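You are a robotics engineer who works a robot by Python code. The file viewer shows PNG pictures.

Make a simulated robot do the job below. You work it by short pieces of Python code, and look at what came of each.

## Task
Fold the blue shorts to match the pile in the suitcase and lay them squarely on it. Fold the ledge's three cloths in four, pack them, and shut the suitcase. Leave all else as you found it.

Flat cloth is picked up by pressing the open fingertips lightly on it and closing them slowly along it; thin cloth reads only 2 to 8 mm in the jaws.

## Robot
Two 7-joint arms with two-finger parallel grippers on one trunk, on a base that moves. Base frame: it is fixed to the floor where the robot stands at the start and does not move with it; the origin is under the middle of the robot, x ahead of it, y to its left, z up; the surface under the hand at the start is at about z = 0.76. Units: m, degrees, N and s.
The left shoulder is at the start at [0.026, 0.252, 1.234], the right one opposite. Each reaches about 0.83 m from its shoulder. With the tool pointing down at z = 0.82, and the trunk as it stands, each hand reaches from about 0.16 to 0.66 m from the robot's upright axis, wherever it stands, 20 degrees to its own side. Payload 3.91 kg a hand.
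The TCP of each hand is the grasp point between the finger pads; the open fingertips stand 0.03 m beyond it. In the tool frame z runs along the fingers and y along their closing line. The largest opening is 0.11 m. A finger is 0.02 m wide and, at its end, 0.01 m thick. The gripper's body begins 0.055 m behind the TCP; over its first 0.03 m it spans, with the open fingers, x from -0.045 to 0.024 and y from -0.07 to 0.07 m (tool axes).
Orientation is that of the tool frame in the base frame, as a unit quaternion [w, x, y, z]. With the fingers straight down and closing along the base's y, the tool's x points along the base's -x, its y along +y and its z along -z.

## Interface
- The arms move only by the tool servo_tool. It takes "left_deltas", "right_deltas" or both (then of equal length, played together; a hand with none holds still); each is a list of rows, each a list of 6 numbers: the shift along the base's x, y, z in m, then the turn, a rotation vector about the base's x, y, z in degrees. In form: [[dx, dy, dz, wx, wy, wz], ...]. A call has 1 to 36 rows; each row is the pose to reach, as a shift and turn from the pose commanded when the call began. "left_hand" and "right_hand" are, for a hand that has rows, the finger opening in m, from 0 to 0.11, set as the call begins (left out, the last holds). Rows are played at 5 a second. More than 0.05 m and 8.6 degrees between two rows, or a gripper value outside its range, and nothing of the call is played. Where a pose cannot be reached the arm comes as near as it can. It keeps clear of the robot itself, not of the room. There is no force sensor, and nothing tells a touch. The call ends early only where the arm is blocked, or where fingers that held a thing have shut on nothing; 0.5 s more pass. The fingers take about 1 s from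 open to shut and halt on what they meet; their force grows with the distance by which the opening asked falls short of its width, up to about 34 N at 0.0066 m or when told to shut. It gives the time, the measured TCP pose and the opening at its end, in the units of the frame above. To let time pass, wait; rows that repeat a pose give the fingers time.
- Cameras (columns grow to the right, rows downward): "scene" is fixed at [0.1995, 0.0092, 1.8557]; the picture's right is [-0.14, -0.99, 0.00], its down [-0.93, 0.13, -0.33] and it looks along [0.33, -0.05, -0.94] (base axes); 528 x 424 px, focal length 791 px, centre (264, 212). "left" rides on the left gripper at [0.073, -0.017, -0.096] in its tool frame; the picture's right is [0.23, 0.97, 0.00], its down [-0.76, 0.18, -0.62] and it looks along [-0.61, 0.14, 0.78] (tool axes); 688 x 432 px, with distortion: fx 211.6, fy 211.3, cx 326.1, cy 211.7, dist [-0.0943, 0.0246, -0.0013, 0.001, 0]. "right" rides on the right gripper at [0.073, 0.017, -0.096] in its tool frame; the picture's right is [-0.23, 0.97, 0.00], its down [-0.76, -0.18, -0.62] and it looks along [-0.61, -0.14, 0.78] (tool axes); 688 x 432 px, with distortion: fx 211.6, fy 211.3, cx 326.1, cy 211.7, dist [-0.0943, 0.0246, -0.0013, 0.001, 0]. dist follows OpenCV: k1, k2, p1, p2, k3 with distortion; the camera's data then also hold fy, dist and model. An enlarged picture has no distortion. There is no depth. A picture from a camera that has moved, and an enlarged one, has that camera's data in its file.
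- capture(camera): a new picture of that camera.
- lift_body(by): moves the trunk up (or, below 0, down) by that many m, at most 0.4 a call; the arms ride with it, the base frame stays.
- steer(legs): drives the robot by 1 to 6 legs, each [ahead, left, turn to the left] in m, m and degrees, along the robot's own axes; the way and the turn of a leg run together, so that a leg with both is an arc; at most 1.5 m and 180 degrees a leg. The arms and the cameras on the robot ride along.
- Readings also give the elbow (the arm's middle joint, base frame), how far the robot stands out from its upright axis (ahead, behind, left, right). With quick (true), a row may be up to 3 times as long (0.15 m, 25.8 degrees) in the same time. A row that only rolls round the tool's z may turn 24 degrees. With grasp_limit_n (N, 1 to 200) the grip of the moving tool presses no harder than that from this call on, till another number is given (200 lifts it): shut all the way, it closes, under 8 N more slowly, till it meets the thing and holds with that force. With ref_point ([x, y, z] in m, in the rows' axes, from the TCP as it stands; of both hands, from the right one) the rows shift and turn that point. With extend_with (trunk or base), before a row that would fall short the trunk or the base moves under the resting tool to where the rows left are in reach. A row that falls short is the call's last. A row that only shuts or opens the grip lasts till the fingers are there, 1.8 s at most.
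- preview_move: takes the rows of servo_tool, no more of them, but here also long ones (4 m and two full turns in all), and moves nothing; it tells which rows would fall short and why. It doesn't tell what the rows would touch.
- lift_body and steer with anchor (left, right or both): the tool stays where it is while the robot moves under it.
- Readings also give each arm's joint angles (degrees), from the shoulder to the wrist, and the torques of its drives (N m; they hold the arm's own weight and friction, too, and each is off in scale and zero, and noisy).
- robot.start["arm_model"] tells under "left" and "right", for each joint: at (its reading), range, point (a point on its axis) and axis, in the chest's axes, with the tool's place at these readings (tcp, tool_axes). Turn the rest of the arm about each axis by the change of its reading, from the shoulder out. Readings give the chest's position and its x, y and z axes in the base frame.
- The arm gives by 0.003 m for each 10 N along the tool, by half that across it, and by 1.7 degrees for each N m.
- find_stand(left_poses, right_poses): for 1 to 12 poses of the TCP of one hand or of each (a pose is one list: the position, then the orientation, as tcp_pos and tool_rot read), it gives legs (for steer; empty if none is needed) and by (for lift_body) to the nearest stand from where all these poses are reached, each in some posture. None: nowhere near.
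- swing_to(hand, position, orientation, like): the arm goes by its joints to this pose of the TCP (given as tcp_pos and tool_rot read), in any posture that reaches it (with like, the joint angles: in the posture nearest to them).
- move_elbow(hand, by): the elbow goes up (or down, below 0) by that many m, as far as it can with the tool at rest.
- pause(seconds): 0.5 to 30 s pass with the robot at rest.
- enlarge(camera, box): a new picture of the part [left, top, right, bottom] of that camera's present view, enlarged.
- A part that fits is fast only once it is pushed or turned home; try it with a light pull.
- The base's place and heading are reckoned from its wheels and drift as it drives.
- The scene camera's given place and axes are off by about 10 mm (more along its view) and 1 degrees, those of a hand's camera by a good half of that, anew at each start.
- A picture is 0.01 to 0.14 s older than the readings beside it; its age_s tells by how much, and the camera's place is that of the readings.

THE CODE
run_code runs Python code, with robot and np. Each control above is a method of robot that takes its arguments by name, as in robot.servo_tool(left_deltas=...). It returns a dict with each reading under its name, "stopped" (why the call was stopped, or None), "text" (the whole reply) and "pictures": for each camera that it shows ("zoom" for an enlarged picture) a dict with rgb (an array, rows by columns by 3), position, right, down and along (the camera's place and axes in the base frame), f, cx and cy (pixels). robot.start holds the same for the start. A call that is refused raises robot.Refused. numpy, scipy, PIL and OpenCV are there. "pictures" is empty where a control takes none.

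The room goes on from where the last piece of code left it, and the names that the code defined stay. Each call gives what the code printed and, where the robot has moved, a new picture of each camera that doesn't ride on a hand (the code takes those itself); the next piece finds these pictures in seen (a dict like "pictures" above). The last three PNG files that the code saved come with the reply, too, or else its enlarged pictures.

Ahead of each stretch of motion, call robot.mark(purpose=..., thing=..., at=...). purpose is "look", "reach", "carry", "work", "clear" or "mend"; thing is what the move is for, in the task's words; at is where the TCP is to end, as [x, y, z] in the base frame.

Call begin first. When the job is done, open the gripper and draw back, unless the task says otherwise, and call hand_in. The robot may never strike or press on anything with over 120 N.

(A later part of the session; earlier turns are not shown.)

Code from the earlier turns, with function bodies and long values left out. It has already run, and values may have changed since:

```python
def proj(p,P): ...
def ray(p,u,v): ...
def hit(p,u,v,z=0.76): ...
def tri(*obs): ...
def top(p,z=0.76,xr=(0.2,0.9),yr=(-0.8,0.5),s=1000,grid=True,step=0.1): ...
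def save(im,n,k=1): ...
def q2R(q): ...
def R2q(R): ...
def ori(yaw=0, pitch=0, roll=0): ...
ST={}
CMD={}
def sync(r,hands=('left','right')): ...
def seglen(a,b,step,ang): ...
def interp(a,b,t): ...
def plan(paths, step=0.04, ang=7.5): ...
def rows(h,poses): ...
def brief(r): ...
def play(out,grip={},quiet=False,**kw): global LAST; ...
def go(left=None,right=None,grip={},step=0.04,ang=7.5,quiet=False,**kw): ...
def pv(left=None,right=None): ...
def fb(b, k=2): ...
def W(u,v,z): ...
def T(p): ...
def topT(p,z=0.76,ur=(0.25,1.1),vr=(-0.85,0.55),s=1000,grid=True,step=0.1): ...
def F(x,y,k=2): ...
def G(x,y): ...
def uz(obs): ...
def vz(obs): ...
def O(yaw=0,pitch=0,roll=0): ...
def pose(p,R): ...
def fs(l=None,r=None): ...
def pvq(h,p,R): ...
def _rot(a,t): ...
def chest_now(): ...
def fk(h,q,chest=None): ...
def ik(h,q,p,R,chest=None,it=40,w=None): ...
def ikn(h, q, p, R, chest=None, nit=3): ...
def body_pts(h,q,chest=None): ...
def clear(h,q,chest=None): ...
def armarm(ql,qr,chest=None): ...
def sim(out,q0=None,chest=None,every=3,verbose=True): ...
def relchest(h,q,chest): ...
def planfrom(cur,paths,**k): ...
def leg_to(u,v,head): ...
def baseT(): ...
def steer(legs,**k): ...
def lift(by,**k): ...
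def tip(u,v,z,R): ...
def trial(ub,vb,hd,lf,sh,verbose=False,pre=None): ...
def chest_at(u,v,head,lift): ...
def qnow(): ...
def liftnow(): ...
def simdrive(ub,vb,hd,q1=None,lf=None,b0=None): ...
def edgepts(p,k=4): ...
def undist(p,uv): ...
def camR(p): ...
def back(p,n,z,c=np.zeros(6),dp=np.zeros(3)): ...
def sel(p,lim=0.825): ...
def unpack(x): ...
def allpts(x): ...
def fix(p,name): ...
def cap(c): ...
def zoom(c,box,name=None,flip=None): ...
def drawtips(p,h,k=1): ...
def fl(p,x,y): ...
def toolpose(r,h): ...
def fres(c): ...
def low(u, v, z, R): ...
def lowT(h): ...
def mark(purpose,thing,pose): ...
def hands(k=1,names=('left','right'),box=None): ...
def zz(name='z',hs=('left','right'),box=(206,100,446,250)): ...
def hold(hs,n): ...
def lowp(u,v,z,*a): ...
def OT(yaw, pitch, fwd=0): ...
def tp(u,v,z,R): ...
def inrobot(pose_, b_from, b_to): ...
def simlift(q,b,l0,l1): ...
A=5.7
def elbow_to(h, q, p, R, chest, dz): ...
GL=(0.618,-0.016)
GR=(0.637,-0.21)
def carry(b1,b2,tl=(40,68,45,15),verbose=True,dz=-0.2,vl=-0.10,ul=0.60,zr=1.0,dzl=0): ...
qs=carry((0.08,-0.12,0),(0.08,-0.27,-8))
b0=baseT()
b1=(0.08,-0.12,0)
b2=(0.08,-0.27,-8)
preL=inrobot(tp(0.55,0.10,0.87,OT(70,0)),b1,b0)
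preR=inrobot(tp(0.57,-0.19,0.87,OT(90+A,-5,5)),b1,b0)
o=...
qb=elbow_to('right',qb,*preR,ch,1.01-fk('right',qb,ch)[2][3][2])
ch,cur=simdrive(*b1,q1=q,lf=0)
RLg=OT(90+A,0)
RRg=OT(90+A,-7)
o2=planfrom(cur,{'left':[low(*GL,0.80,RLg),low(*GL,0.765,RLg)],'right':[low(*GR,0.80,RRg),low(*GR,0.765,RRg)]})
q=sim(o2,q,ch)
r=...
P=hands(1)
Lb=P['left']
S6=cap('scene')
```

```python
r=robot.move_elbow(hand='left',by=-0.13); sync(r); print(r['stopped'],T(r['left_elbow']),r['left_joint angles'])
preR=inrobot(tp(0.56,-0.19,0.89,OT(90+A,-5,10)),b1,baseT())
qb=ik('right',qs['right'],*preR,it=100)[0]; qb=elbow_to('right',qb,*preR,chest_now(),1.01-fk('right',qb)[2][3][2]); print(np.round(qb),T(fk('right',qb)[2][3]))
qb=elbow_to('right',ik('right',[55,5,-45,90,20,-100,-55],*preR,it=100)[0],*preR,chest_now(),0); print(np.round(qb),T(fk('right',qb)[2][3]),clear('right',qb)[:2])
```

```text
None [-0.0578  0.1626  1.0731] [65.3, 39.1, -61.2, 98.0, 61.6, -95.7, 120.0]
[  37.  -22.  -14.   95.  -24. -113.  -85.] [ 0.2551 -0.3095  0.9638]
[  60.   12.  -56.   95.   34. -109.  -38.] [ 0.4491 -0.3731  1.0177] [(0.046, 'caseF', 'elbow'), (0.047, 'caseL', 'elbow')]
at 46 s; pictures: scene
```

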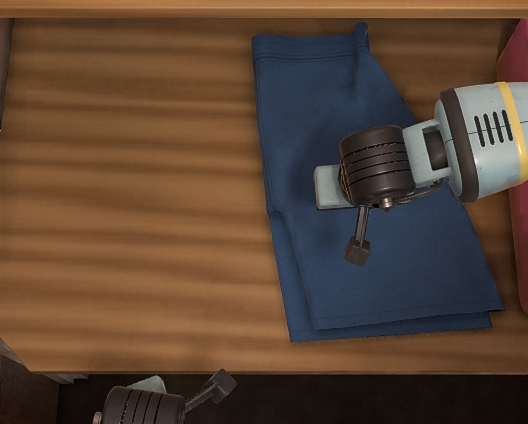

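```python
A=4.7; GL=(0.613,-0.012); GR=(0.628,-0.20)
RLg=OT(90+A,0); RRg=OT(90+A,-7); tl=(40,65,45,15)
def rest(qr,verbose=False):
    ch=chest_now(); q=qnow(); w=(9,);wa=(9,)
    for t in np.linspace(0,1,11):
        qq=q['right']+(qr-q['right'])*t; w=min(w,clear('right',qq,ch)[0]); wa=min(wa,armarm(q['left'],qq,ch))
    print('swing',w,wa); q['right']=qr
    ch,cur=simdrive(*b1,q1=q,lf=0)
    o=planfrom(cur,{'left':[low(*GL,0.80,RLg),low(*GL,0.765,RLg),tp(0.58,-0.03,0.86,OT(93,0,15)),tp(0.59,-0.05,1.0,OT(90,0,tl[0])),tp(0.6,-0.1,1.17,OT(90,0,tl[1]))],
       'right':[low(*GR,0.80,RRg),low(*GR,0.765,RRg),tp(0.59,-0.218,0.86,OT(93,-6,15)),tp(0.59,-0.238,1.0,OT(90,-5,tl[0])),tp(0.6,-0.288,1.17,OT(90,-5,tl[1]))]})
    q=sim(o,q,ch,every=4,verbose=verbose)
    ch,cur=simdrive(*b2,q1=q,lf=0,b0=b1)
    o4=planfrom(cur,{'left':[tp(0.62,-0.41,1.17,OT(90,0,tl[1])),tp(0.765,-0.41,1.04,OT(90,0,tl[2])),tp(0.555,-0.41,0.815,OT(90,0,tl[3]))],'right':[tp(0.62,-0.598,1.17,OT(90,-5,tl[1])),tp(0.765,-0.598,1.04,OT(90,-5,tl[2])),tp(0.555,-0.598,0.815,OT(90,-5,tl[3]))]})
    q=sim(o4,q,ch,every=3,verbose=verbose); print(T(fk('right',q['right'],ch)[2][3]))
preR=inrobot(tp(0.58,-0.2,0.88,OT(90+A,-5,18)),b1,baseT())
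qb0=ik('right',[55,5,-45,90,20,-100,-55],*preR,it=100)[0]; C={}
for z in (1.0,0.975,0.955):
    qb=elbow_to('right',qb0,*preR,chest_now(),z-fk('right',qb0)[2][3][2]); C[z]=qb; print('==',z,np.round(qb),T(fk('right',qb)[2][3])); rest(qb)
```

```text
== 1.0 [  56.   13.  -53.   97.   24. -105.  -41.] [ 0.4392 -0.388   1.    ]
swing (0.027, 'caseF', 'elbow') (0.067, 'cam', 'body')
drive {'left': (0.059, 'wallL2', 'elbow', 1.0), 'right': (0.027, 'caseF', 'elbow', 0.1)} {'left': array([0.5502, 0.1034, 0.9003]), 'right': array([ 0.5713, -0.1942,  0.9094])}
worst {'left': (0.046, 'ledge', 'motor', 2), 'right': (0.035, 'caseL', 'cam', 4)} arms (0.037, 'cam', 'body', 8) ikerr 0.0001
drive {'left': (0.141, 'ledge', 'elbow', 1.0), 'right': (-0.046, 'wallR', 'elbow', 1.0)} {'left': array([ 0.5708, -0.3188,  1.1827]), 'right': array([ 0.5451, -0.5024,  1.1826])}
worst {'left': (0.021, 'caseL', 'body', 15), 'right': (-0.066, 'wallR', 'elbow', 0)} arms (0.038, 'cam', 'body', 0) ikerr 0.0001
[ 0.2414 -0.7481  1.0525]
== 0.975 [  50.    7.  -44.   97.   14. -107.  -49.] [ 0.4039 -0.3816  0.9757]
swing (0.002, 'caseF', 'elbow') (0.059, 'cam', 'body')
drive {'left': (0.059, 'wallL2', 'elbow', 1.0), 'right': (0.003, 'caseF', 'elbow', 0.0)} {'left': array([0.5502, 0.1034, 0.9003]), 'right': array([ 0.5712, -0.1942,  0.9093])}
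worst {'left': (0.046, 'ledge', 'motor', 2), 'right': (0.035, 'caseL', 'cam', 4)} arms (0.037, 'cam', 'body', 8) ikerr 0.0001
drive {'left': (0.141, 'ledge', 'elbow', 1.0), 'right': (-0.018, 'wallR', 'elbow', 1.0)} {'left': array([ 0.5708, -0.3188,  1.1827]), 'right': array([ 0.5451, -0.5024,  1.1826])}
worst {'left': (0.021, 'caseL', 'body', 15), 'right': (-0.066, 'wallR', 'elbow', 1)} arms (0.038, 'cam', 'body', 0) ikerr 0.0001
[ 0.2275 -0.7268  1.0181]
== 0.955 [  44.   -0.  -35.   97.    2. -109.  -60.] [ 0.3588 -0.3693  0.9563]
swing (0.002, 'caseF', 'elbow') (0.052, 'cam', 'body')
drive {'left': (0.059, 'wallL2', 'elbow', 1.0), 'right': (0.004, 'caseF', 'elbow', 0.0)} {'left': array([0.5502, 0.1034, 0.9003]), 'right': array([ 0.5712, -0.1942,  0.9094])}
worst {'left': (0.046, 'ledge', 'motor', 2), 'right': (0.035, 'caseL', 'cam', 4)} arms (0.037, 'cam', 'body', 8) ikerr 0.0001
drive {'left': (0.141, 'ledge', 'elbow', 1.0), 'right': (0.045, 'caseF', 'elbow', 0.0)} {'left': array([ 0.5708, -0.3188,  1.1827]), 'right': array([ 0.5451, -0.5024,  1.1826])}
worst {'left': (0.021, 'caseL', 'body', 15), 'right': (0.026, 'wallR', 'elbow', 2)} arms (0.038, 'cam', 'body', 0) ikerr 0.0001
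[ 0.2054 -0.6376  0.9489]
at 46 s; pictures: none, as the robot has not moved
```

```python
def swing(h,pose_,like):
    r=robot.swing_to(hand=h,position=[float(x) for x in pose_[0]],orientation=R2q(pose_[1]),like=[float(x) for x in like]); sync(r); brief(r); return r
qb=elbow_to('right',qb0,*preR,chest_now(),1.02-fk('right',qb0)[2][3][2]); print(np.round(qb))
try:
    r=swing('right',preR,qb)
    simdrive(*b1)
except robot.Refused as e: print('refused',e)
```

```text
[  61.   16.  -60.   97.   30. -102.  -35.]
t=50.8 stop=None base=[-0.0045, -0.3351, 33.4] trunk=[-0.487, 0.028] chest=[0.0041, -0.3329, 1.2383]
  left: tcp=[0.2666, 0.1069, 0.8995] q=[0.0, 0.785, -0.619, 0.0] w=0.0561 elbow=[-0.035, 0.1702, 1.0741] j=[65.4, 39.2, -61.5, 98.0, 61.6, -95.5, 120.1] tq=[12.55, 2.82, 4.97, 3.6, 0.08, -0.04, -0.06]
  right: tcp=[0.4468, -0.1296, 0.9079] q=[-0.116, 0.884, -0.437, 0.121] w=0.0555 elbow=[0.4009, -0.449, 1.0189] j=[60.2, 15.3, -59.6, 96.7, 29.1, -102.2, -35.3] tq=[12.31, -4.29, 4.72, 4.72, -0.76, 0.17, 0.02]
drive {'left': (0.059, 'wallL2', 'elbow', 1.0), 'right': (0.044, 'caseF', 'elbow', 0.6)} {'left': array([0.55  , 0.1038, 0.8995]), 'right': array([ 0.5706, -0.1936,  0.9079])}
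at 51 s; pictures: scene
```

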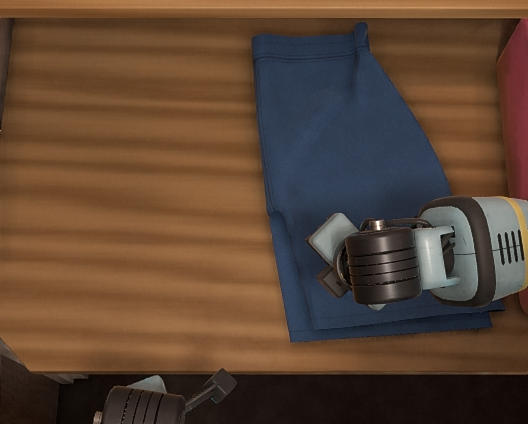

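```python
S7=cap('scene')
for uv in [(441,168),(448,190),(268,190)]: print(T(hit(S7,*uv,0.762)))
zoom('scene',[380,90,480,200],'a')
r=steer([leg_to(*b1)])
P=hands(1)
save(np.hstack([topT(P[h],0.763,ur=(0.33,0.93),vr=(-0.38,0.12),s=1200,step=0.05) for h in('left','right')]),'b')
```

```text
[ 0.6406 -0.2354  0.762 ]
[ 0.6056 -0.2433  0.762 ]
[0.6047 0.023  0.762 ]
t=53.2 stop=None base=[0.0653, -0.1321, -7.5] trunk=[-0.487, 0.028] chest=[0.0716, -0.1339, 1.2383]
  left: tcp=[0.5578, 0.0292, 0.9005] q=[0.001, -0.521, 0.854, 0.0] w=0.0561 elbow=[0.3701, 0.2741, 1.0739] j=[65.4, 39.1, -61.5, 98.0, 61.6, -95.6, 120.1] tq=[12.4, 4.43, 4.87, 3.98, -0.06, 0.04, -0.05]
  right: tcp=[0.5406, -0.268, 0.9085] q=[0.067, -0.676, 0.717, -0.153] w=0.0555 elbow=[0.2981, -0.4799, 1.019] j=[60.2, 15.4, -59.6, 96.8, 29.1, -102.2, -35.4] tq=[12.62, -5.5, 4.98, 5.14, -0.68, 0.13, 0.07]
baseT [ 0.0828 -0.1219  0.4   ]
at 53 s; pictures: scene, a.png, hands.png, b.png
```

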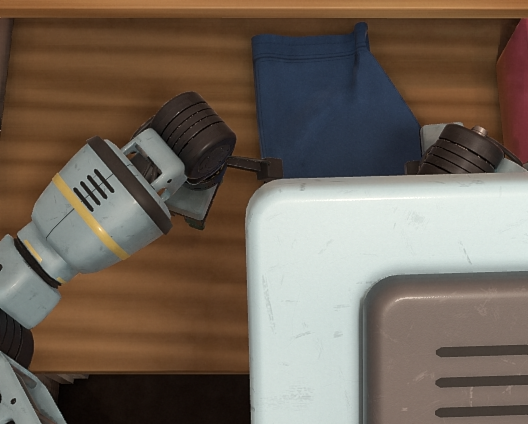

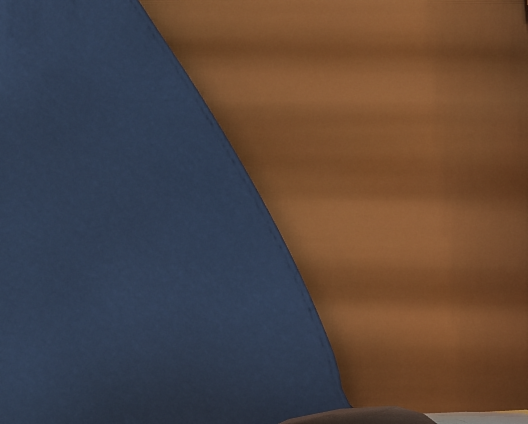

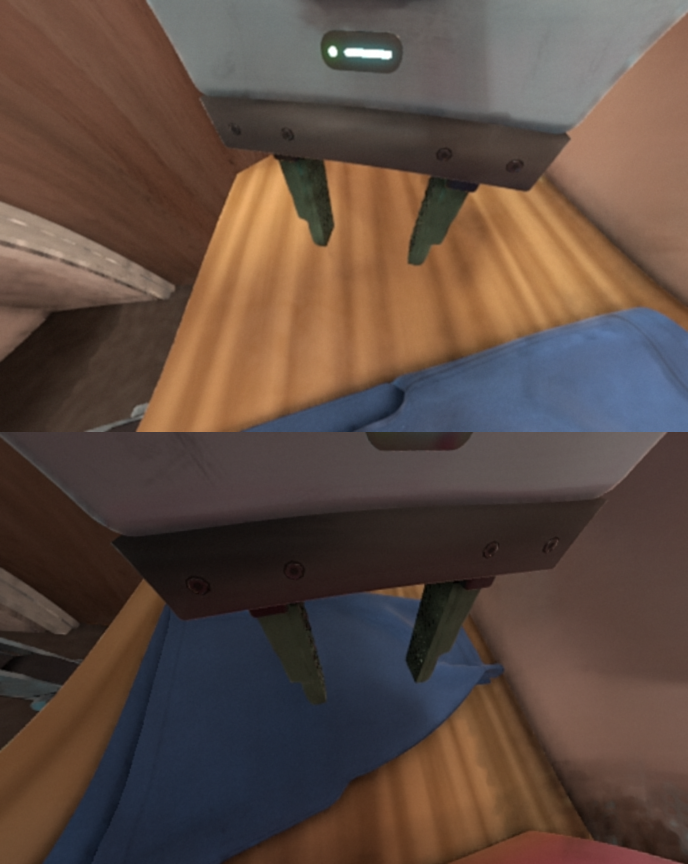

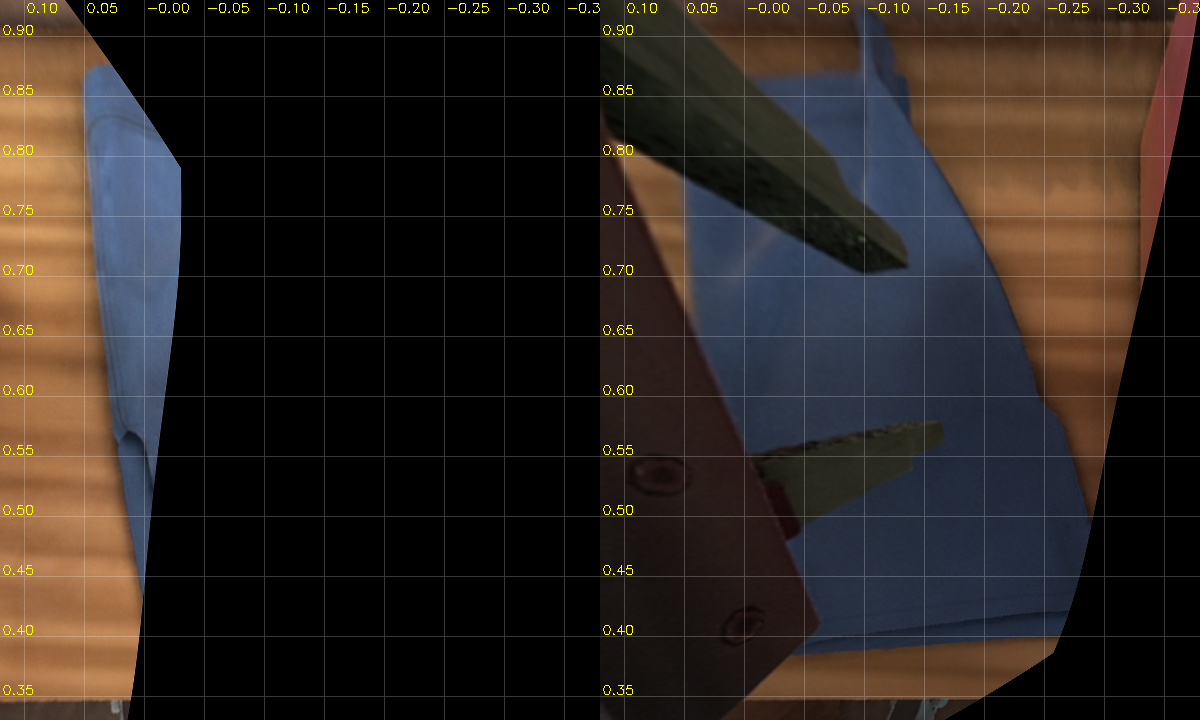

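```python
GL=(0.613,-0.008); GR=(0.628,-0.193)
o=plan({'left':[low(GL[0]-0.01,0.005,0.81,OT(88,0)),low(*GL,0.775,RLg),low(*GL,0.760,RLg)],'right':[low(GR[0]-0.01,GR[1],0.81,OT(90+A,-7,4)),low(*GR,0.775,RRg),low(*GR,0.759,RRg)]},step=[0.04,0.025,0.01])
sim(o,verbose=False)
r=play(o); print(lowT('left'),lowT('right'))
P=zz()
```

```text
worst {'left': (0.046, 'ledge', 'motor', 3), 'right': (0.042, 'caseL', 'cam', 6)} arms (0.042, 'cam', 'body', 5) ikerr 0.0002
t=55.2 stop=None base=[0.0656, -0.1317, -7.5] trunk=[-0.487, 0.028] chest=[0.0716, -0.1327, 1.2387]
  left: tcp=[0.6072, -0.0916, 0.7926] q=[0.001, -0.686, 0.728, 0.0] w=0.0561 elbow=[0.393, 0.1232, 1.036] j=[65.0, 12.0, -64.7, 60.4, 49.8, -83.4, 136.1] tq=[12.25, -3.74, 2.92, 3.95, 0.36, 0.16, -0.08]
  right: tcp=[0.596, -0.2836, 0.793] q=[-0.042, -0.687, 0.725, -0.043] w=0.0555 elbow=[0.3299, -0.4042, 1.0381] j=[65.1, 1.7, -58.8, 49.2, 37.3, -87.4, -54.5] tq=[10.86, -6.84, 2.67, 3.34, 0.16, 0.06, 0.07]
[ 0.6141 -0.0072  0.7626] [ 0.6289 -0.1927  0.762 ]
at 55 s; pictures: scene, z.png
```

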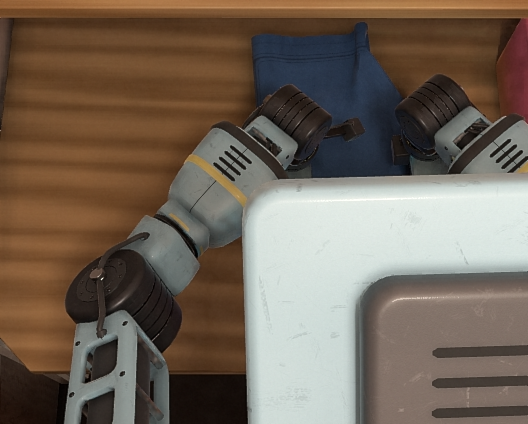

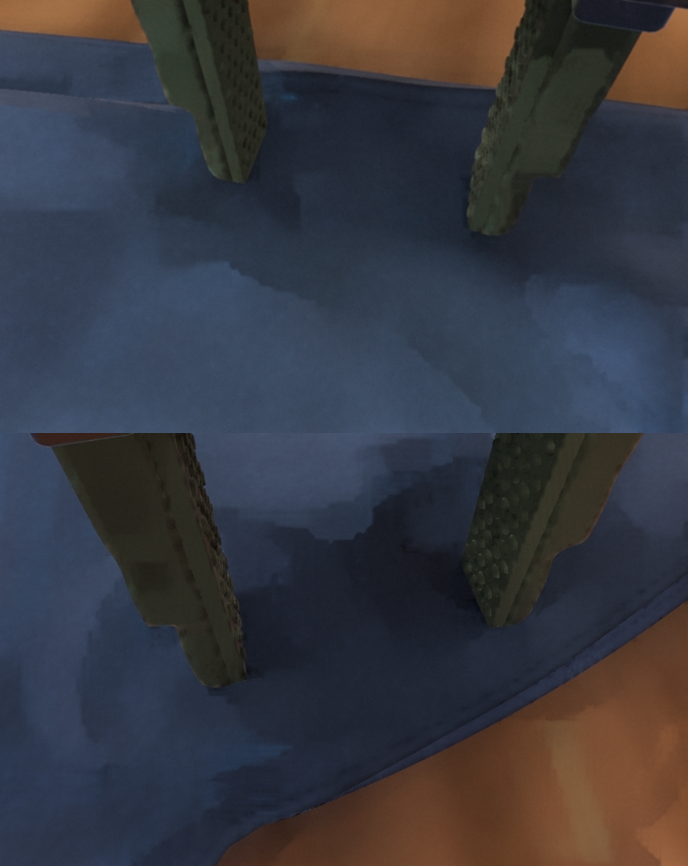

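```python
def pinch(hs,ws=(0.04,0.026,0.014,0.0)):
    for w in ws:
        r=play(hold(hs,1),grip={h:w for h in hs},quiet=True); print(r['t'],[r[h+'_grip_width'] for h in hs],r['stopped'])
    print([lowT(h) for h in hs]); return r
r=pinch(('left','right'),(0.042,0.029,0.017,0.0))
P=zz()
```

```text
56.0 [0.0415, 0.0406] None
57.2 [0.0282, 0.0288] None
58.0 [0.0164, 0.017] None
58.9 [0.0093, 0.004] None
[array([ 0.6139, -0.0082,  0.7625]), array([ 0.6298, -0.1915,  0.7621])]
at 59 s; pictures: scene, z.png
```

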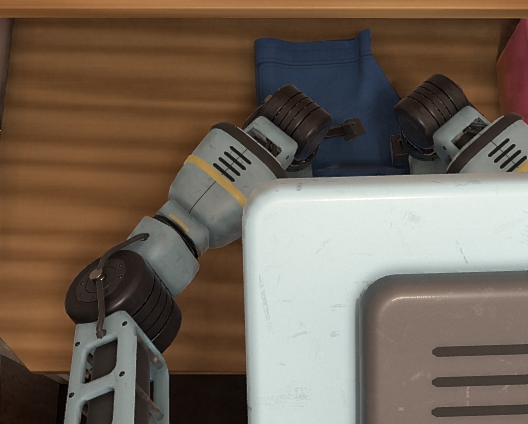

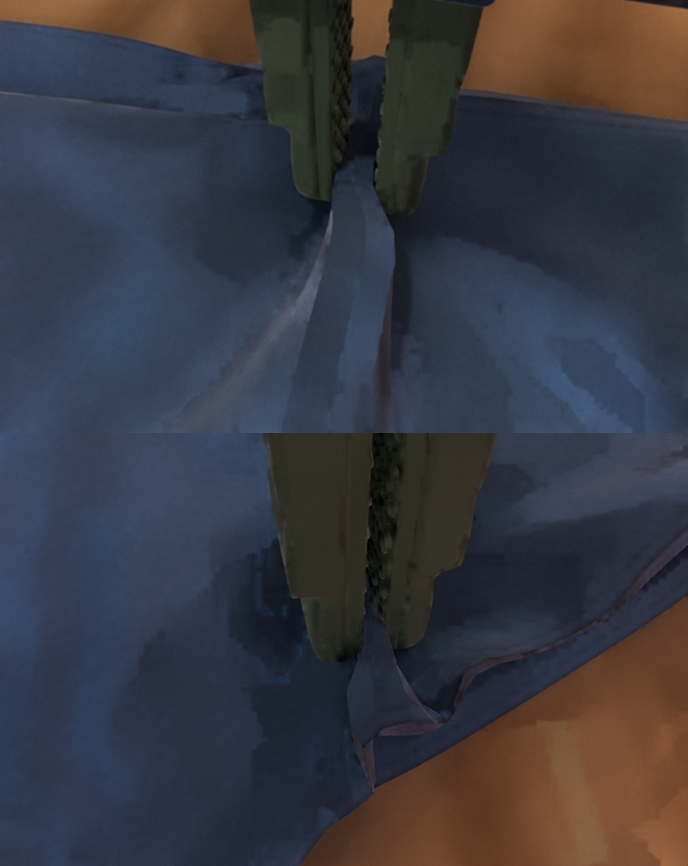

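```python
mark('mend','blue shorts',low(*GR,0.755,RRg))
r=go(right=[low(*GR,0.761,RRg)],grip={'right':0.062},quiet=True)
RRg=OT(90+A,-3)
r=go(right=[low(GR[0],GR[1]+0.003,0.752,RRg)],step=0.005)
print(lowT('right'))
z1=zoom('right',(206,100,446,250))
r=pinch(('right',),(0.048,0.034,0.02,0.0))
z2=zoom('right',(206,100,446,250)); save(np.vstack([z1['rgb'][::-1,::-1],z2['rgb'][::-1,::-1]]),'z')
```

```text
t=61.0 stop=None base=[0.0656, -0.1317, -7.5] trunk=[-0.487, 0.028] chest=[0.0705, -0.1326, 1.2386]
  left: tcp=[0.6065, -0.0925, 0.7925] q=[0.001, -0.686, 0.727, -0.003] w=0.0093 elbow=[0.393, 0.1229, 1.0359] j=[64.8, 12.0, -64.5, 60.6, 49.7, -83.2, 136.1] tq=[11.68, -2.04, 2.61, 3.94, 0.28, -0.12, -0.12]
  right: tcp=[0.5974, -0.2833, 0.7919] q=[-0.021, -0.687, 0.726, -0.021] w=0.0614 elbow=[0.328, -0.4078, 1.0359] j=[64.5, 2.4, -56.8, 49.5, 39.0, -85.8, -56.2] tq=[7.29, -8.39, 1.44, 1.93, 0.82, 0.98, 0.19]
[ 0.63   -0.1903  0.7614]
61.9 [0.0471] None
62.6 [0.0344] None
63.4 [0.0189] None
64.3 [0.009] None
[array([ 0.6309, -0.1867,  0.7622])]
at 64 s; pictures: scene, z.png
```

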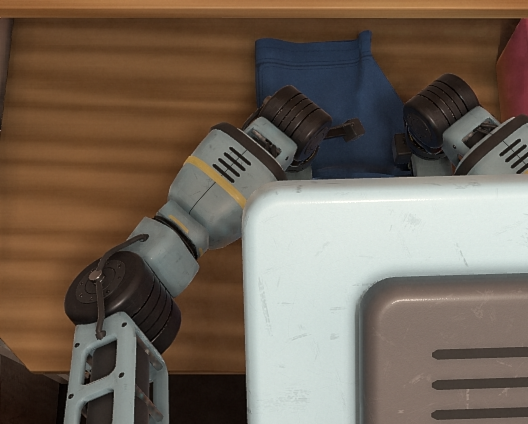

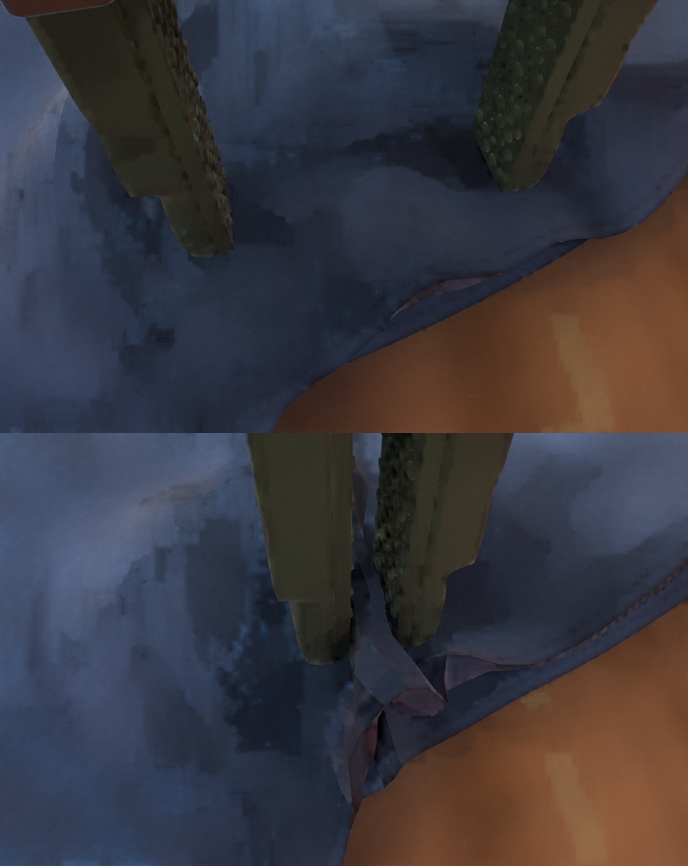

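```python
SEP=0.184
o=plan({'left':[low(0.611,-0.008,0.785,RLg),tp(0.58,-0.02,0.86,OT(93,0,15))],'right':[low(0.626,-0.19,0.785,RRg),tp(0.59,-0.203,0.86,OT(93,-5,15))]},step=[0.015,0.025])
sim(o,verbose=False)
mark('carry','blue shorts',tp(0.555,-0.41,0.815,OT(90,0,15)))
r=play(o)
P=hands(1.5)
```

```text
worst {'left': (0.06, 'ledge', 'motor', 2), 'right': (0.036, 'caseL', 'cam', 0)} arms (0.034, 'cam', 'body', 6) ikerr 0.0002
t=66.3 stop=None base=[0.0655, -0.1317, -7.5] trunk=[-0.487, 0.028] chest=[0.0725, -0.1328, 1.2385]
  left: tcp=[0.5647, -0.0976, 0.8884] q=[0.084, -0.67, 0.731, -0.101] w=0.0071 elbow=[0.3859, 0.1879, 1.0409] j=[63.9, 23.1, -65.4, 96.6, 41.1, -91.8, 153.5] tq=[13.62, -1.19, 4.82, 4.5, -0.43, 0.04, -0.05]
  right: tcp=[0.5493, -0.2781, 0.8888] q=[0.05, -0.667, 0.732, -0.129] w=0.0077 elbow=[0.2959, -0.477, 1.0159] j=[59.3, 14.9, -57.8, 91.7, 30.5, -100.4, -37.0] tq=[13.24, -4.98, 5.01, 5.18, -0.54, 0.01, 0.01]
at 67 s; pictures: scene, hands.png
```

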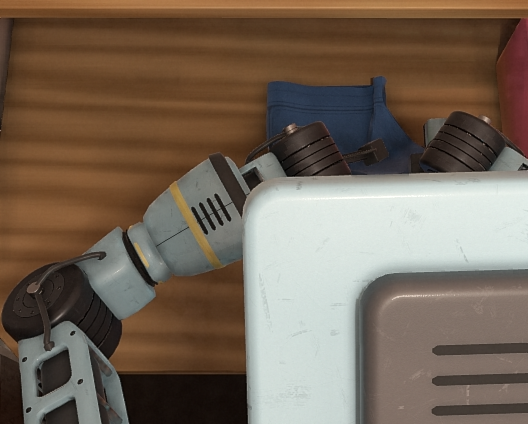

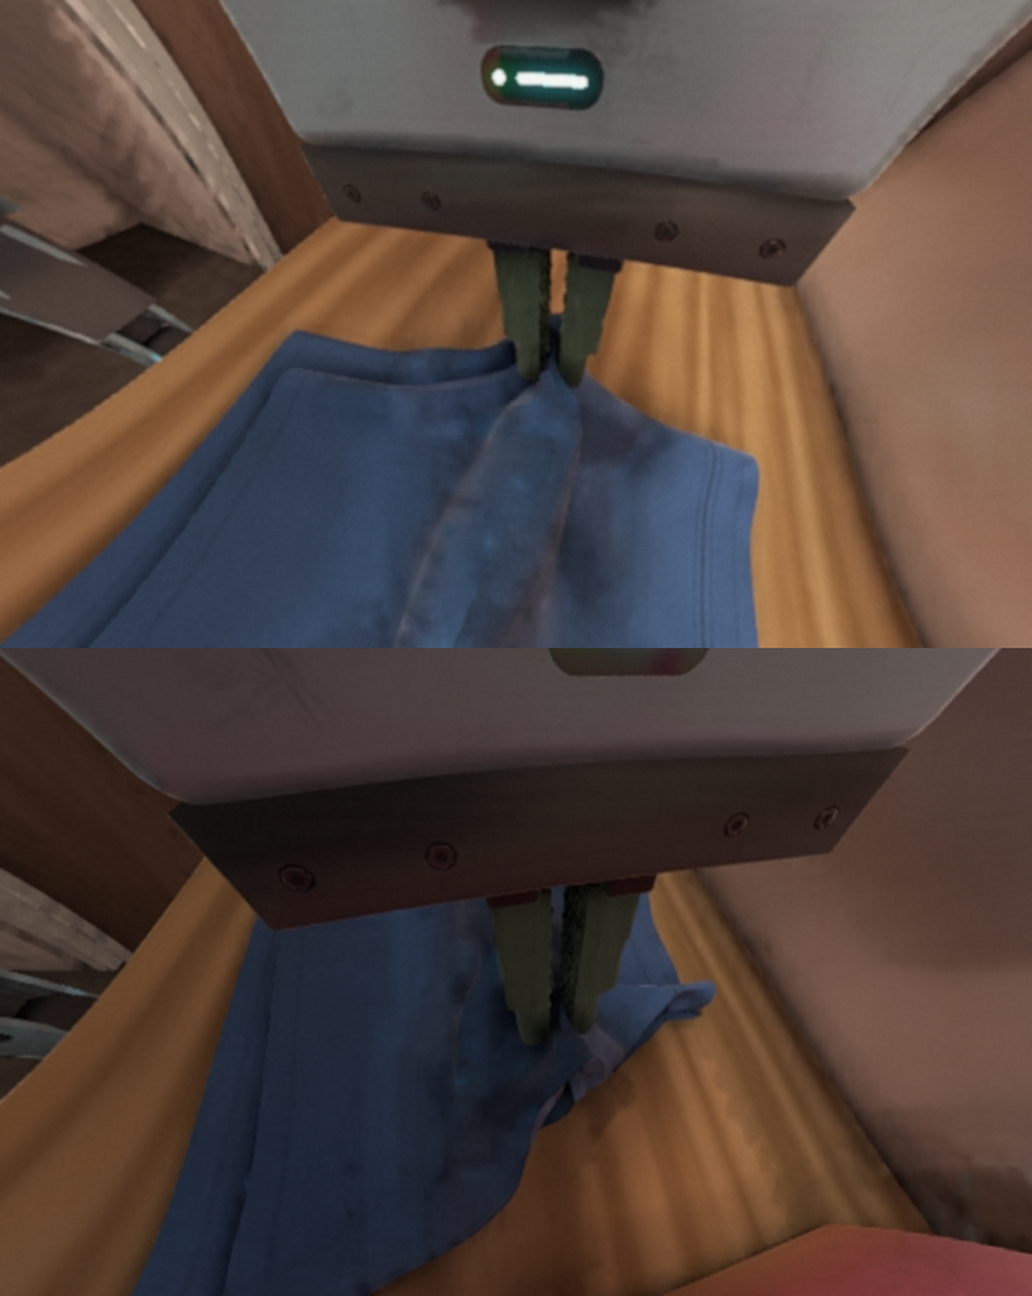

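```python
o=plan({'left':[tp(0.585,-0.04,1.0,OT(90,0,40)),tp(0.595,-0.1,1.18,OT(90,0,62))],'right':[tp(0.585,-0.04-SEP,1.0,OT(90,-5,40)),tp(0.595,-0.1-SEP,1.18,OT(90,-5,62))]},step=0.03)
q=sim(o,every=5)
r=play(o)
P=hands(1.5)
```

```text
0 | l tcp[ 0.57 -0.02  0.92] el[0.36 0.24 1.05] j[ 65  24 -66 102  38 -94 156] e=0.000 (0.112, 'ledge', 'body') | r tcp[ 0.58 -0.2   0.92] el[ 0.36 -0.44  1.02] j[  60   17  -58   99   28 -102  -34] e=0.000 (0.056, 'caseF', 'elbow') 0.034
 5 | l tcp[ 0.57 -0.05  1.05] el[0.38 0.23 1.07] j[  71   22  -64  119   23 -104  159] e=0.000 (0.097, 'ledge', 'body') | r tcp[ 0.57 -0.23  1.05] el[ 0.38 -0.49  1.07] j[  69   26  -62  122   22 -108  -22] e=0.000 (0.096, 'ledge', 'body') 0.035
10 | l tcp[ 0.57 -0.09  1.17] el[0.42 0.19 1.13] j[  84   14  -65  120   17 -111  161] e=0.000 (0.144, 'ledge', 'body') | r tcp[ 0.57 -0.27  1.17] el[ 0.39 -0.55  1.16] j[  86   36  -64  132   27 -107  -17] e=0.000 (0.136, 'wallR', 'elbow') 0.035
11 | l tcp[ 0.57 -0.1   1.19] el[0.43 0.18 1.15] j[  87   12  -65  119   16 -112  161] e=0.000 (0.159, 'ledge', 'body') | r tcp[ 0.57 -0.28  1.19] el[ 0.39 -0.55  1.18] j[  90   38  -65  133   27 -106  -17] e=0.000 (0.126, 'wallR', 'elbow') 0.035
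worst {'left': (0.089, 'ledge', 'body', 3), 'right': (0.056, 'caseF', 'elbow', 0)} arms (0.034, 'cam', 'body', 0) ikerr 0.0001
t=69.4 stop=None base=[0.0656, -0.1317, -7.5] trunk=[-0.487, 0.028] chest=[0.0727, -0.1329, 1.238]
  left: tcp=[0.5503, -0.1762, 1.1936] q=[0.339, -0.561, 0.647, -0.389] w=0.0071 elbow=[0.4491, 0.122, 1.156] j=[88.3, 13.0, -66.3, 119.2, 18.0, -110.7, 162.2] tq=[12.72, -1.76, 5.2, 1.63, -1.32, 0.31, -0.02]
  right: tcp=[0.5249, -0.3568, 1.1933] q=[0.309, -0.547, 0.66, -0.412] w=0.0071 elbow=[0.3107, -0.569, 1.1099] j=[75.6, 30.6, -49.2, 132.7, 17.3, -112.0, -31.1] tq=[11.78, -1.44, 5.12, 1.15, -1.77, 0.42, 0.14]
at 70 s; pictures: scene, hands.png
```

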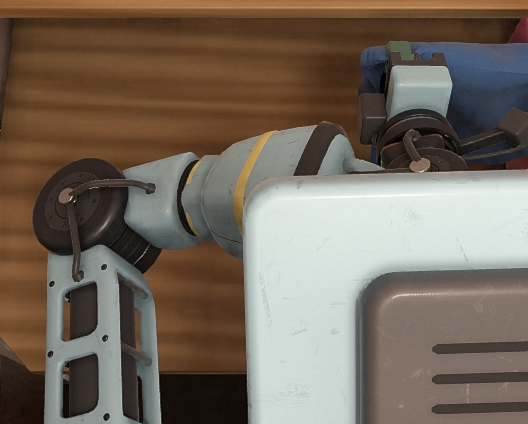

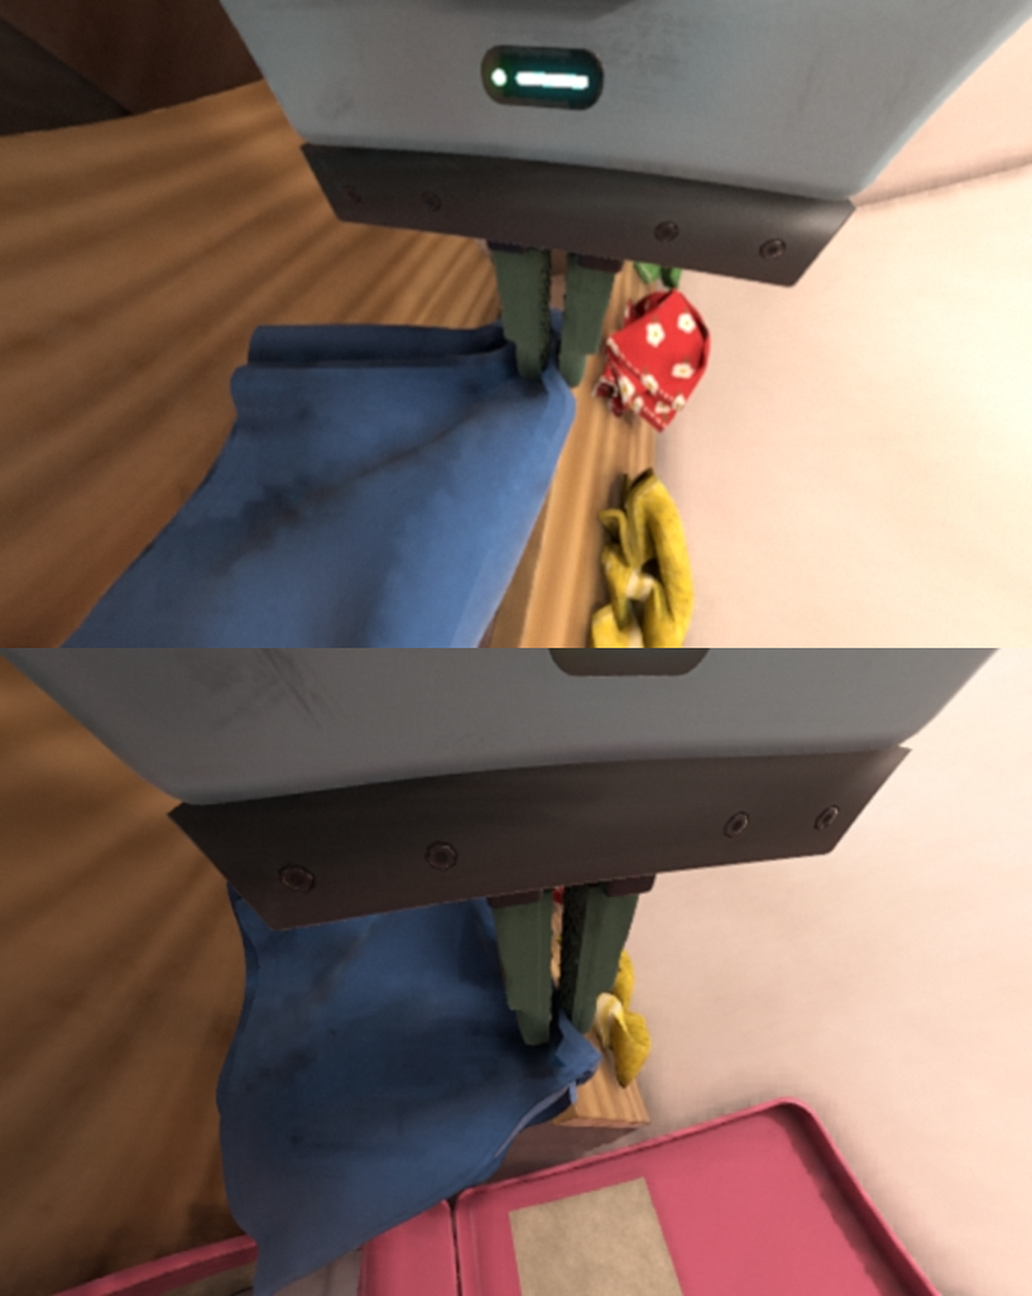

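```python
LC1=P['left']; RC1=P['right']
qt=elbow_to('right',ST['right_joint angles'],*CMD['right'],chest_now(),-0.14); print(np.round(qt),T(fk('right',qt)[2][3]))
r=robot.move_elbow(hand='right',by=-0.135); sync(r,()); print(r['stopped'],T(r['right_elbow']),r['right_joint angles'],r['right_grip_width'])
ch,cur=simdrive(*b2)
vL=-0.368-0.036
def lay(cur,q,ch):
    o4=planfrom(cur,{'left':[tp(0.62,vL,1.175,OT(90,0,62)),tp(0.765,vL,1.05,OT(90,0,45)),tp(0.555,vL,0.815,OT(90,0,15))],'right':[tp(0.62,vL-SEP,1.175,OT(90,-5,62)),tp(0.765,vL-SEP,1.05,OT(90,-5,45)),tp(0.555,vL-SEP,0.815,OT(90,-5,15))]})
    return sim(o4,q,ch,every=3)
lay(cur,qnow(),ch);
```

```text
[  76.   31.  -49.  133.   17. -112.  -31.] [ 0.3858 -0.5203  1.1095]
None [ 0.3766 -0.4646  1.05  ] [64.6, 19.5, -36.4, 132.6, 4.9, -115.3, -48.1] 0.0071
drive {'left': (0.134, 'ledge', 'elbow', 1.0), 'right': (0.028, 'wallR', 'elbow', 1.0)} {'left': array([ 0.5654, -0.3208,  1.1943]), 'right': array([ 0.5379, -0.5003,  1.1949])}
 0 | l tcp[ 0.57 -0.35  1.19] el[ 0.47 -0.06  1.16] j[  88    7  -67  112   14 -112  162] e=0.000 (0.136, 'ledge', 'elbow') | r tcp[ 0.56 -0.53  1.19] el[ 0.3  -0.68  1.05] j[  63   24  -32  130   11 -108  -51] e=0.000 (0.001, 'wallR', 'elbow') 0.035
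 3 | l tcp[ 0.62 -0.4   1.17] el[ 0.45 -0.12  1.14] j[  86   -4  -65   90    8 -106  160] e=0.000 (0.116, 'ledge', 'body') | r tcp[ 0.62 -0.59  1.17] el[ 0.29 -0.71  1.05] j[ 61  29 -26 115  22 -90 -61] e=0.000 (-0.026, 'wallR', 'elbow') 0.035
 6 | l tcp[ 0.71 -0.4   1.09] el[ 0.45 -0.13  1.14] j[ 85  -7 -61  65  14 -88 154] e=0.000 (0.044, 'ledge', 'body') | r tcp[ 0.71 -0.59  1.09] el[ 0.32 -0.67  1.07] j[ 67  22 -31  88  22 -81 -67] e=0.000 (0.012, 'wallR', 'elbow') 0.035
 9 | l tcp[ 0.69 -0.4   1.01] el[ 0.43 -0.14  1.11] j[ 79  -8 -61  61  19 -87 153] e=0.000 (0.042, 'ledge', 'body') | r tcp[ 0.69 -0.59  1.01] el[ 0.31 -0.67  1.05] j[ 63  22 -33  85  24 -84 -68] e=0.000 (0.015, 'wallR', 'elbow') 0.035
12 | l tcp[ 0.62 -0.4   0.93] el[ 0.41 -0.13  1.06] j[ 69  -6 -62  68  21 -91 157] e=0.000 (0.059, 'caseL', 'body') | r tcp[ 0.62 -0.59  0.93] el[ 0.26 -0.68  1.01] j[ 52  26 -34  93  27 -89 -65] e=0.000 (0.0, 'wallR', 'elbow') 0.035
15 | l tcp[ 0.55 -0.4   0.84] el[ 0.37 -0.12  1.01] j[ 59  -6 -64  70  23 -92 159] e=0.000 (0.015, 'caseL', 'body') | r tcp[ 0.55 -0.59  0.84] el[ 0.22 -0.69  0.98] j[ 43  29 -36  95  28 -91 -64] e=0.000 (-0.008, 'wallR', 'elbow') 0.035
worst {'left': (0.015, 'caseL', 'body', 15), 'right': (-0.036, 'wallR', 'elbow', 2)} arms (0.034, 'cam', 'body', 1) ikerr 0.0002
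at 73 s; pictures: scene
```

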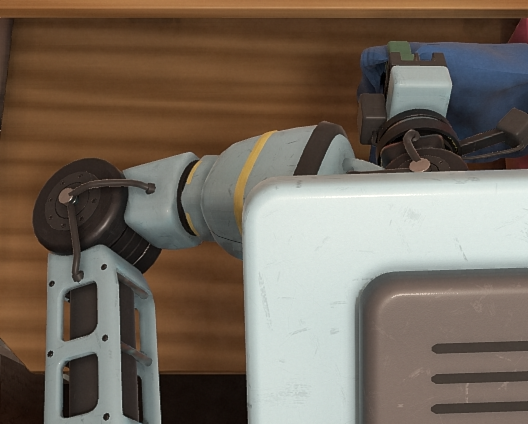

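```python
def lay(cur,q,ch,verbose=False,t2=52):
    o4=planfrom(cur,{'left':[tp(0.63,vL,1.18,OT(90,0,62)),tp(0.765,vL,1.05,OT(90,0,t2)),tp(0.555,vL,0.815,OT(90,0,15))],'right':[tp(0.63,vL-SEP,1.18,OT(90,-5,62)),tp(0.765,vL-SEP,1.05,OT(90,-5,t2)),tp(0.555,vL-SEP,0.815,OT(90,-5,15))]})
    return sim(o4,q,ch,every=3,verbose=verbose)
for bb in [(0.08,-0.20,-16),(0.085,-0.18,-20),(0.085,-0.19,-17),(0.085,-0.215,-13)]:
    print(bb); ch,cur=simdrive(*bb); lay(cur,qnow(),ch,verbose=bb[2]==-17)
```

```text
(0.08, -0.2, -16)
drive {'left': (0.103, 'ledge', 'elbow', 1.0), 'right': (0.068, 'wallR', 'elbow', 1.0)} {'left': array([ 0.5536, -0.3179,  1.1943]), 'right': array([ 0.5014, -0.4918,  1.1949])}
worst {'left': (0.015, 'caseL', 'body', 16), 'right': (0.019, 'wallR', 'elbow', 3)} arms (0.033, 'cam', 'body', 1) ikerr 0.0002
(0.085, -0.18, -20)
drive {'left': (0.086, 'ledge', 'elbow', 1.0), 'right': (0.076, 'wallR', 'elbow', 1.0)} {'left': array([ 0.5493, -0.3306,  1.1943]), 'right': array([ 0.485 , -0.5005,  1.1949])}
worst {'left': (0.015, 'caseL', 'body', 16), 'right': (0.028, 'caseF', 'body', 16)} arms (0.032, 'cam', 'body', 1) ikerr 0.0002
(0.085, -0.19, -17)
drive {'left': (0.095, 'ledge', 'elbow', 1.0), 'right': (0.075, 'wallR', 'elbow', 1.0)} {'left': array([ 0.5565, -0.3161,  1.1943]), 'right': array([ 0.5012, -0.4891,  1.1949])}
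 0 | l tcp[ 0.57 -0.34  1.19] el[ 0.5  -0.03  1.16] j[  88    8  -66  112   14 -112  162] e=0.000 (0.101, 'ledge', 'elbow') | r tcp[ 0.53 -0.51  1.19] el[ 0.25 -0.63  1.05] j[  64   23  -32  128   12 -106  -51] e=0.000 (0.056, 'wallR', 'elbow') 0.034
 3 | l tcp[ 0.6  -0.4   1.19] el[ 0.47 -0.12  1.16] j[  88   -9  -64   85    2 -112  162] e=0.000 (0.136, 'ledge', 'elbow') | r tcp[ 0.6  -0.59  1.19] el[ 0.23 -0.66  1.07] j[ 65  29 -24 109  30 -81 -69] e=0.000 (0.025, 'wallR', 'elbow') 0.035
 6 | l tcp[ 0.69 -0.4   1.12] el[ 0.46 -0.12  1.13] j[ 83  -8 -60  68   2 -95 159] e=0.000 (0.057, 'ledge', 'body') | r tcp[ 0.69 -0.59  1.12] el[ 0.27 -0.62  1.07] j[ 68  21 -30  86  27 -71 -74] e=0.000 (0.061, 'wallR', 'elbow') 0.035
 9 | l tcp[ 0.72 -0.4   1.04] el[ 0.45 -0.13  1.12] j[ 81 -10 -59  54   6 -84 158] e=0.000 (0.04, 'ledge', 'body') | r tcp[ 0.72 -0.59  1.04] el[ 0.29 -0.6   1.07] j[ 70  16 -34  70  27 -66 -79] e=0.000 (0.071, 'wallR', 'cam') 0.035
12 | l tcp[ 0.64 -0.4   0.96] el[ 0.43 -0.12  1.07] j[ 71 -10 -57  61  10 -91 159] e=0.000 (0.074, 'caseL', 'body') | r tcp[ 0.64 -0.59  0.96] el[ 0.24 -0.61  1.04] j[ 61  21 -35  79  30 -77 -77] e=0.000 (0.069, 'wallR', 'elbow') 0.035
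15 | l tcp[ 0.57 -0.4   0.87] el[ 0.4  -0.12  1.03] j[ 61 -12 -56  62  14 -92 160] e=0.000 (0.023, 'caseL', 'body') | r tcp[ 0.57 -0.59  0.87] el[ 0.21 -0.62  1.01] j[ 53  25 -38  83  32 -84 -76] e=0.000 (0.052, 'caseF', 'body') 0.035
16 | l tcp[ 0.55 -0.4   0.84] el[ 0.38 -0.12  1.02] j[ 58 -12 -55  61  15 -92 160] e=0.000 (0.015, 'caseL', 'body') | r tcp[ 0.55 -0.59  0.84] el[ 0.2  -0.62  1.  ] j[ 50  26 -38  83  32 -86 -76] e=0.000 (0.028, 'caseF', 'body') 0.035
worst {'left': (0.015, 'caseL', 'body', 16), 'right': (0.025, 'wallR', 'elbow', 3)} arms (0.033, 'cam', 'body', 1) ikerr 0.0002
(0.085, -0.215, -13)
drive {'left': (0.109, 'ledge', 'elbow', 1.0), 'right': (0.063, 'wallR', 'elbow', 1.0)} {'left': array([ 0.5642, -0.3079,  1.1943]), 'right': array([ 0.5211, -0.4843,  1.1949])}
worst {'left': (0.015, 'caseL', 'body', 16), 'right': (0.003, 'wallR', 'elbow', 3)} arms (0.034, 'cam', 'body', 0) ikerr 0.0001
at 73 s; pictures: none, as the robot has not moved
```

```python
def hitu(p,x,y,u):
    o,d=ray(p,x,y); o=T(o);d=T(d); return o+d*(u-o[0])/d[0]
def hitv(p,x,y,v):
    o,d=ray(p,x,y); o=T(o);d=T(d); return o+d*(v-o[1])/d[1]
print('hem',hitu(LC1,*F(250,328,1.5),0.60),hitu(LC1,*F(232,378,1.5),0.595),hitu(RC1,*F(218,1085-648,1.5),0.6),hitu(RC1,*F(256,640,1.5),0.595))
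r=steer([leg_to(0.085,-0.185,-18.5)])
o=plan({'left':[tp(0.635,vL,1.18,OT(90,0,62))],'right':[tp(0.635,vL-SEP,1.18,OT(90,-5,62))]},step=0.025,ang=5)
sim(o,verbose=False)
if not r['stopped']: r=play(o)
P=hands(1.5)
```

```text
hem [0.6    0.0821 0.3727] [ 0.595  -0.0703  0.6422] [ 0.6    -0.2083  0.8468] [ 0.595  -0.356   0.9866]
t=74.9 stop=None base=[0.0592, -0.1973, -25.7] trunk=[-0.486, 0.028] chest=[0.0655, -0.1999, 1.238]
  left: tcp=[0.5046, -0.3919, 1.193] q=[0.271, -0.451, 0.729, -0.438] w=0.0071 elbow=[0.5031, -0.077, 1.156] j=[88.2, 12.9, -66.3, 119.3, 17.9, -110.8, 162.3] tq=[13.04, -2.4, 5.43, 1.68, -1.24, 0.13, -0.08]
  right: tcp=[0.4239, -0.5547, 1.193] q=[0.239, -0.433, 0.739, -0.457] w=0.0071 elbow=[0.169, -0.6351, 1.05] j=[64.6, 19.7, -36.7, 132.6, 4.8, -115.1, -47.9] tq=[11.66, -1.42, 3.91, 2.59, -1.22, 0.7, 0.12]
baseT [  0.0858  -0.1873 -17.8   ]
worst {'left': (0.097, 'ledge', 'elbow', 0), 'right': (0.03, 'wallR', 'elbow', 5)} arms (0.033, 'cam', 'body', 1) ikerr 0.0001
t=76.7 stop=None base=[0.0593, -0.1975, -25.7] trunk=[-0.486, 0.028] chest=[0.0657, -0.1995, 1.238]
  left: tcp=[0.5471, -0.4832, 1.1938] q=[0.339, -0.562, 0.646, -0.389] w=0.0071 elbow=[0.445, -0.1861, 1.1562] j=[87.7, -8.5, -62.6, 83.6, 0.2, -111.0, 160.3] tq=[14.96, -4.09, 4.7, 3.73, -1.2, 0.35, -0.11]
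  right: tcp=[0.5225, -0.6639, 1.1944] q=[0.309, -0.545, 0.662, -0.411] w=0.0071 elbow=[0.141, -0.6741, 1.0709] j=[66.2, 27.5, -24.8, 106.3, 29.9, -80.5, -70.2] tq=[13.65, 1.96, 4.62, 4.62, -0.76, 0.78, -0.02]
at 77 s; pictures: scene, hands.png
```

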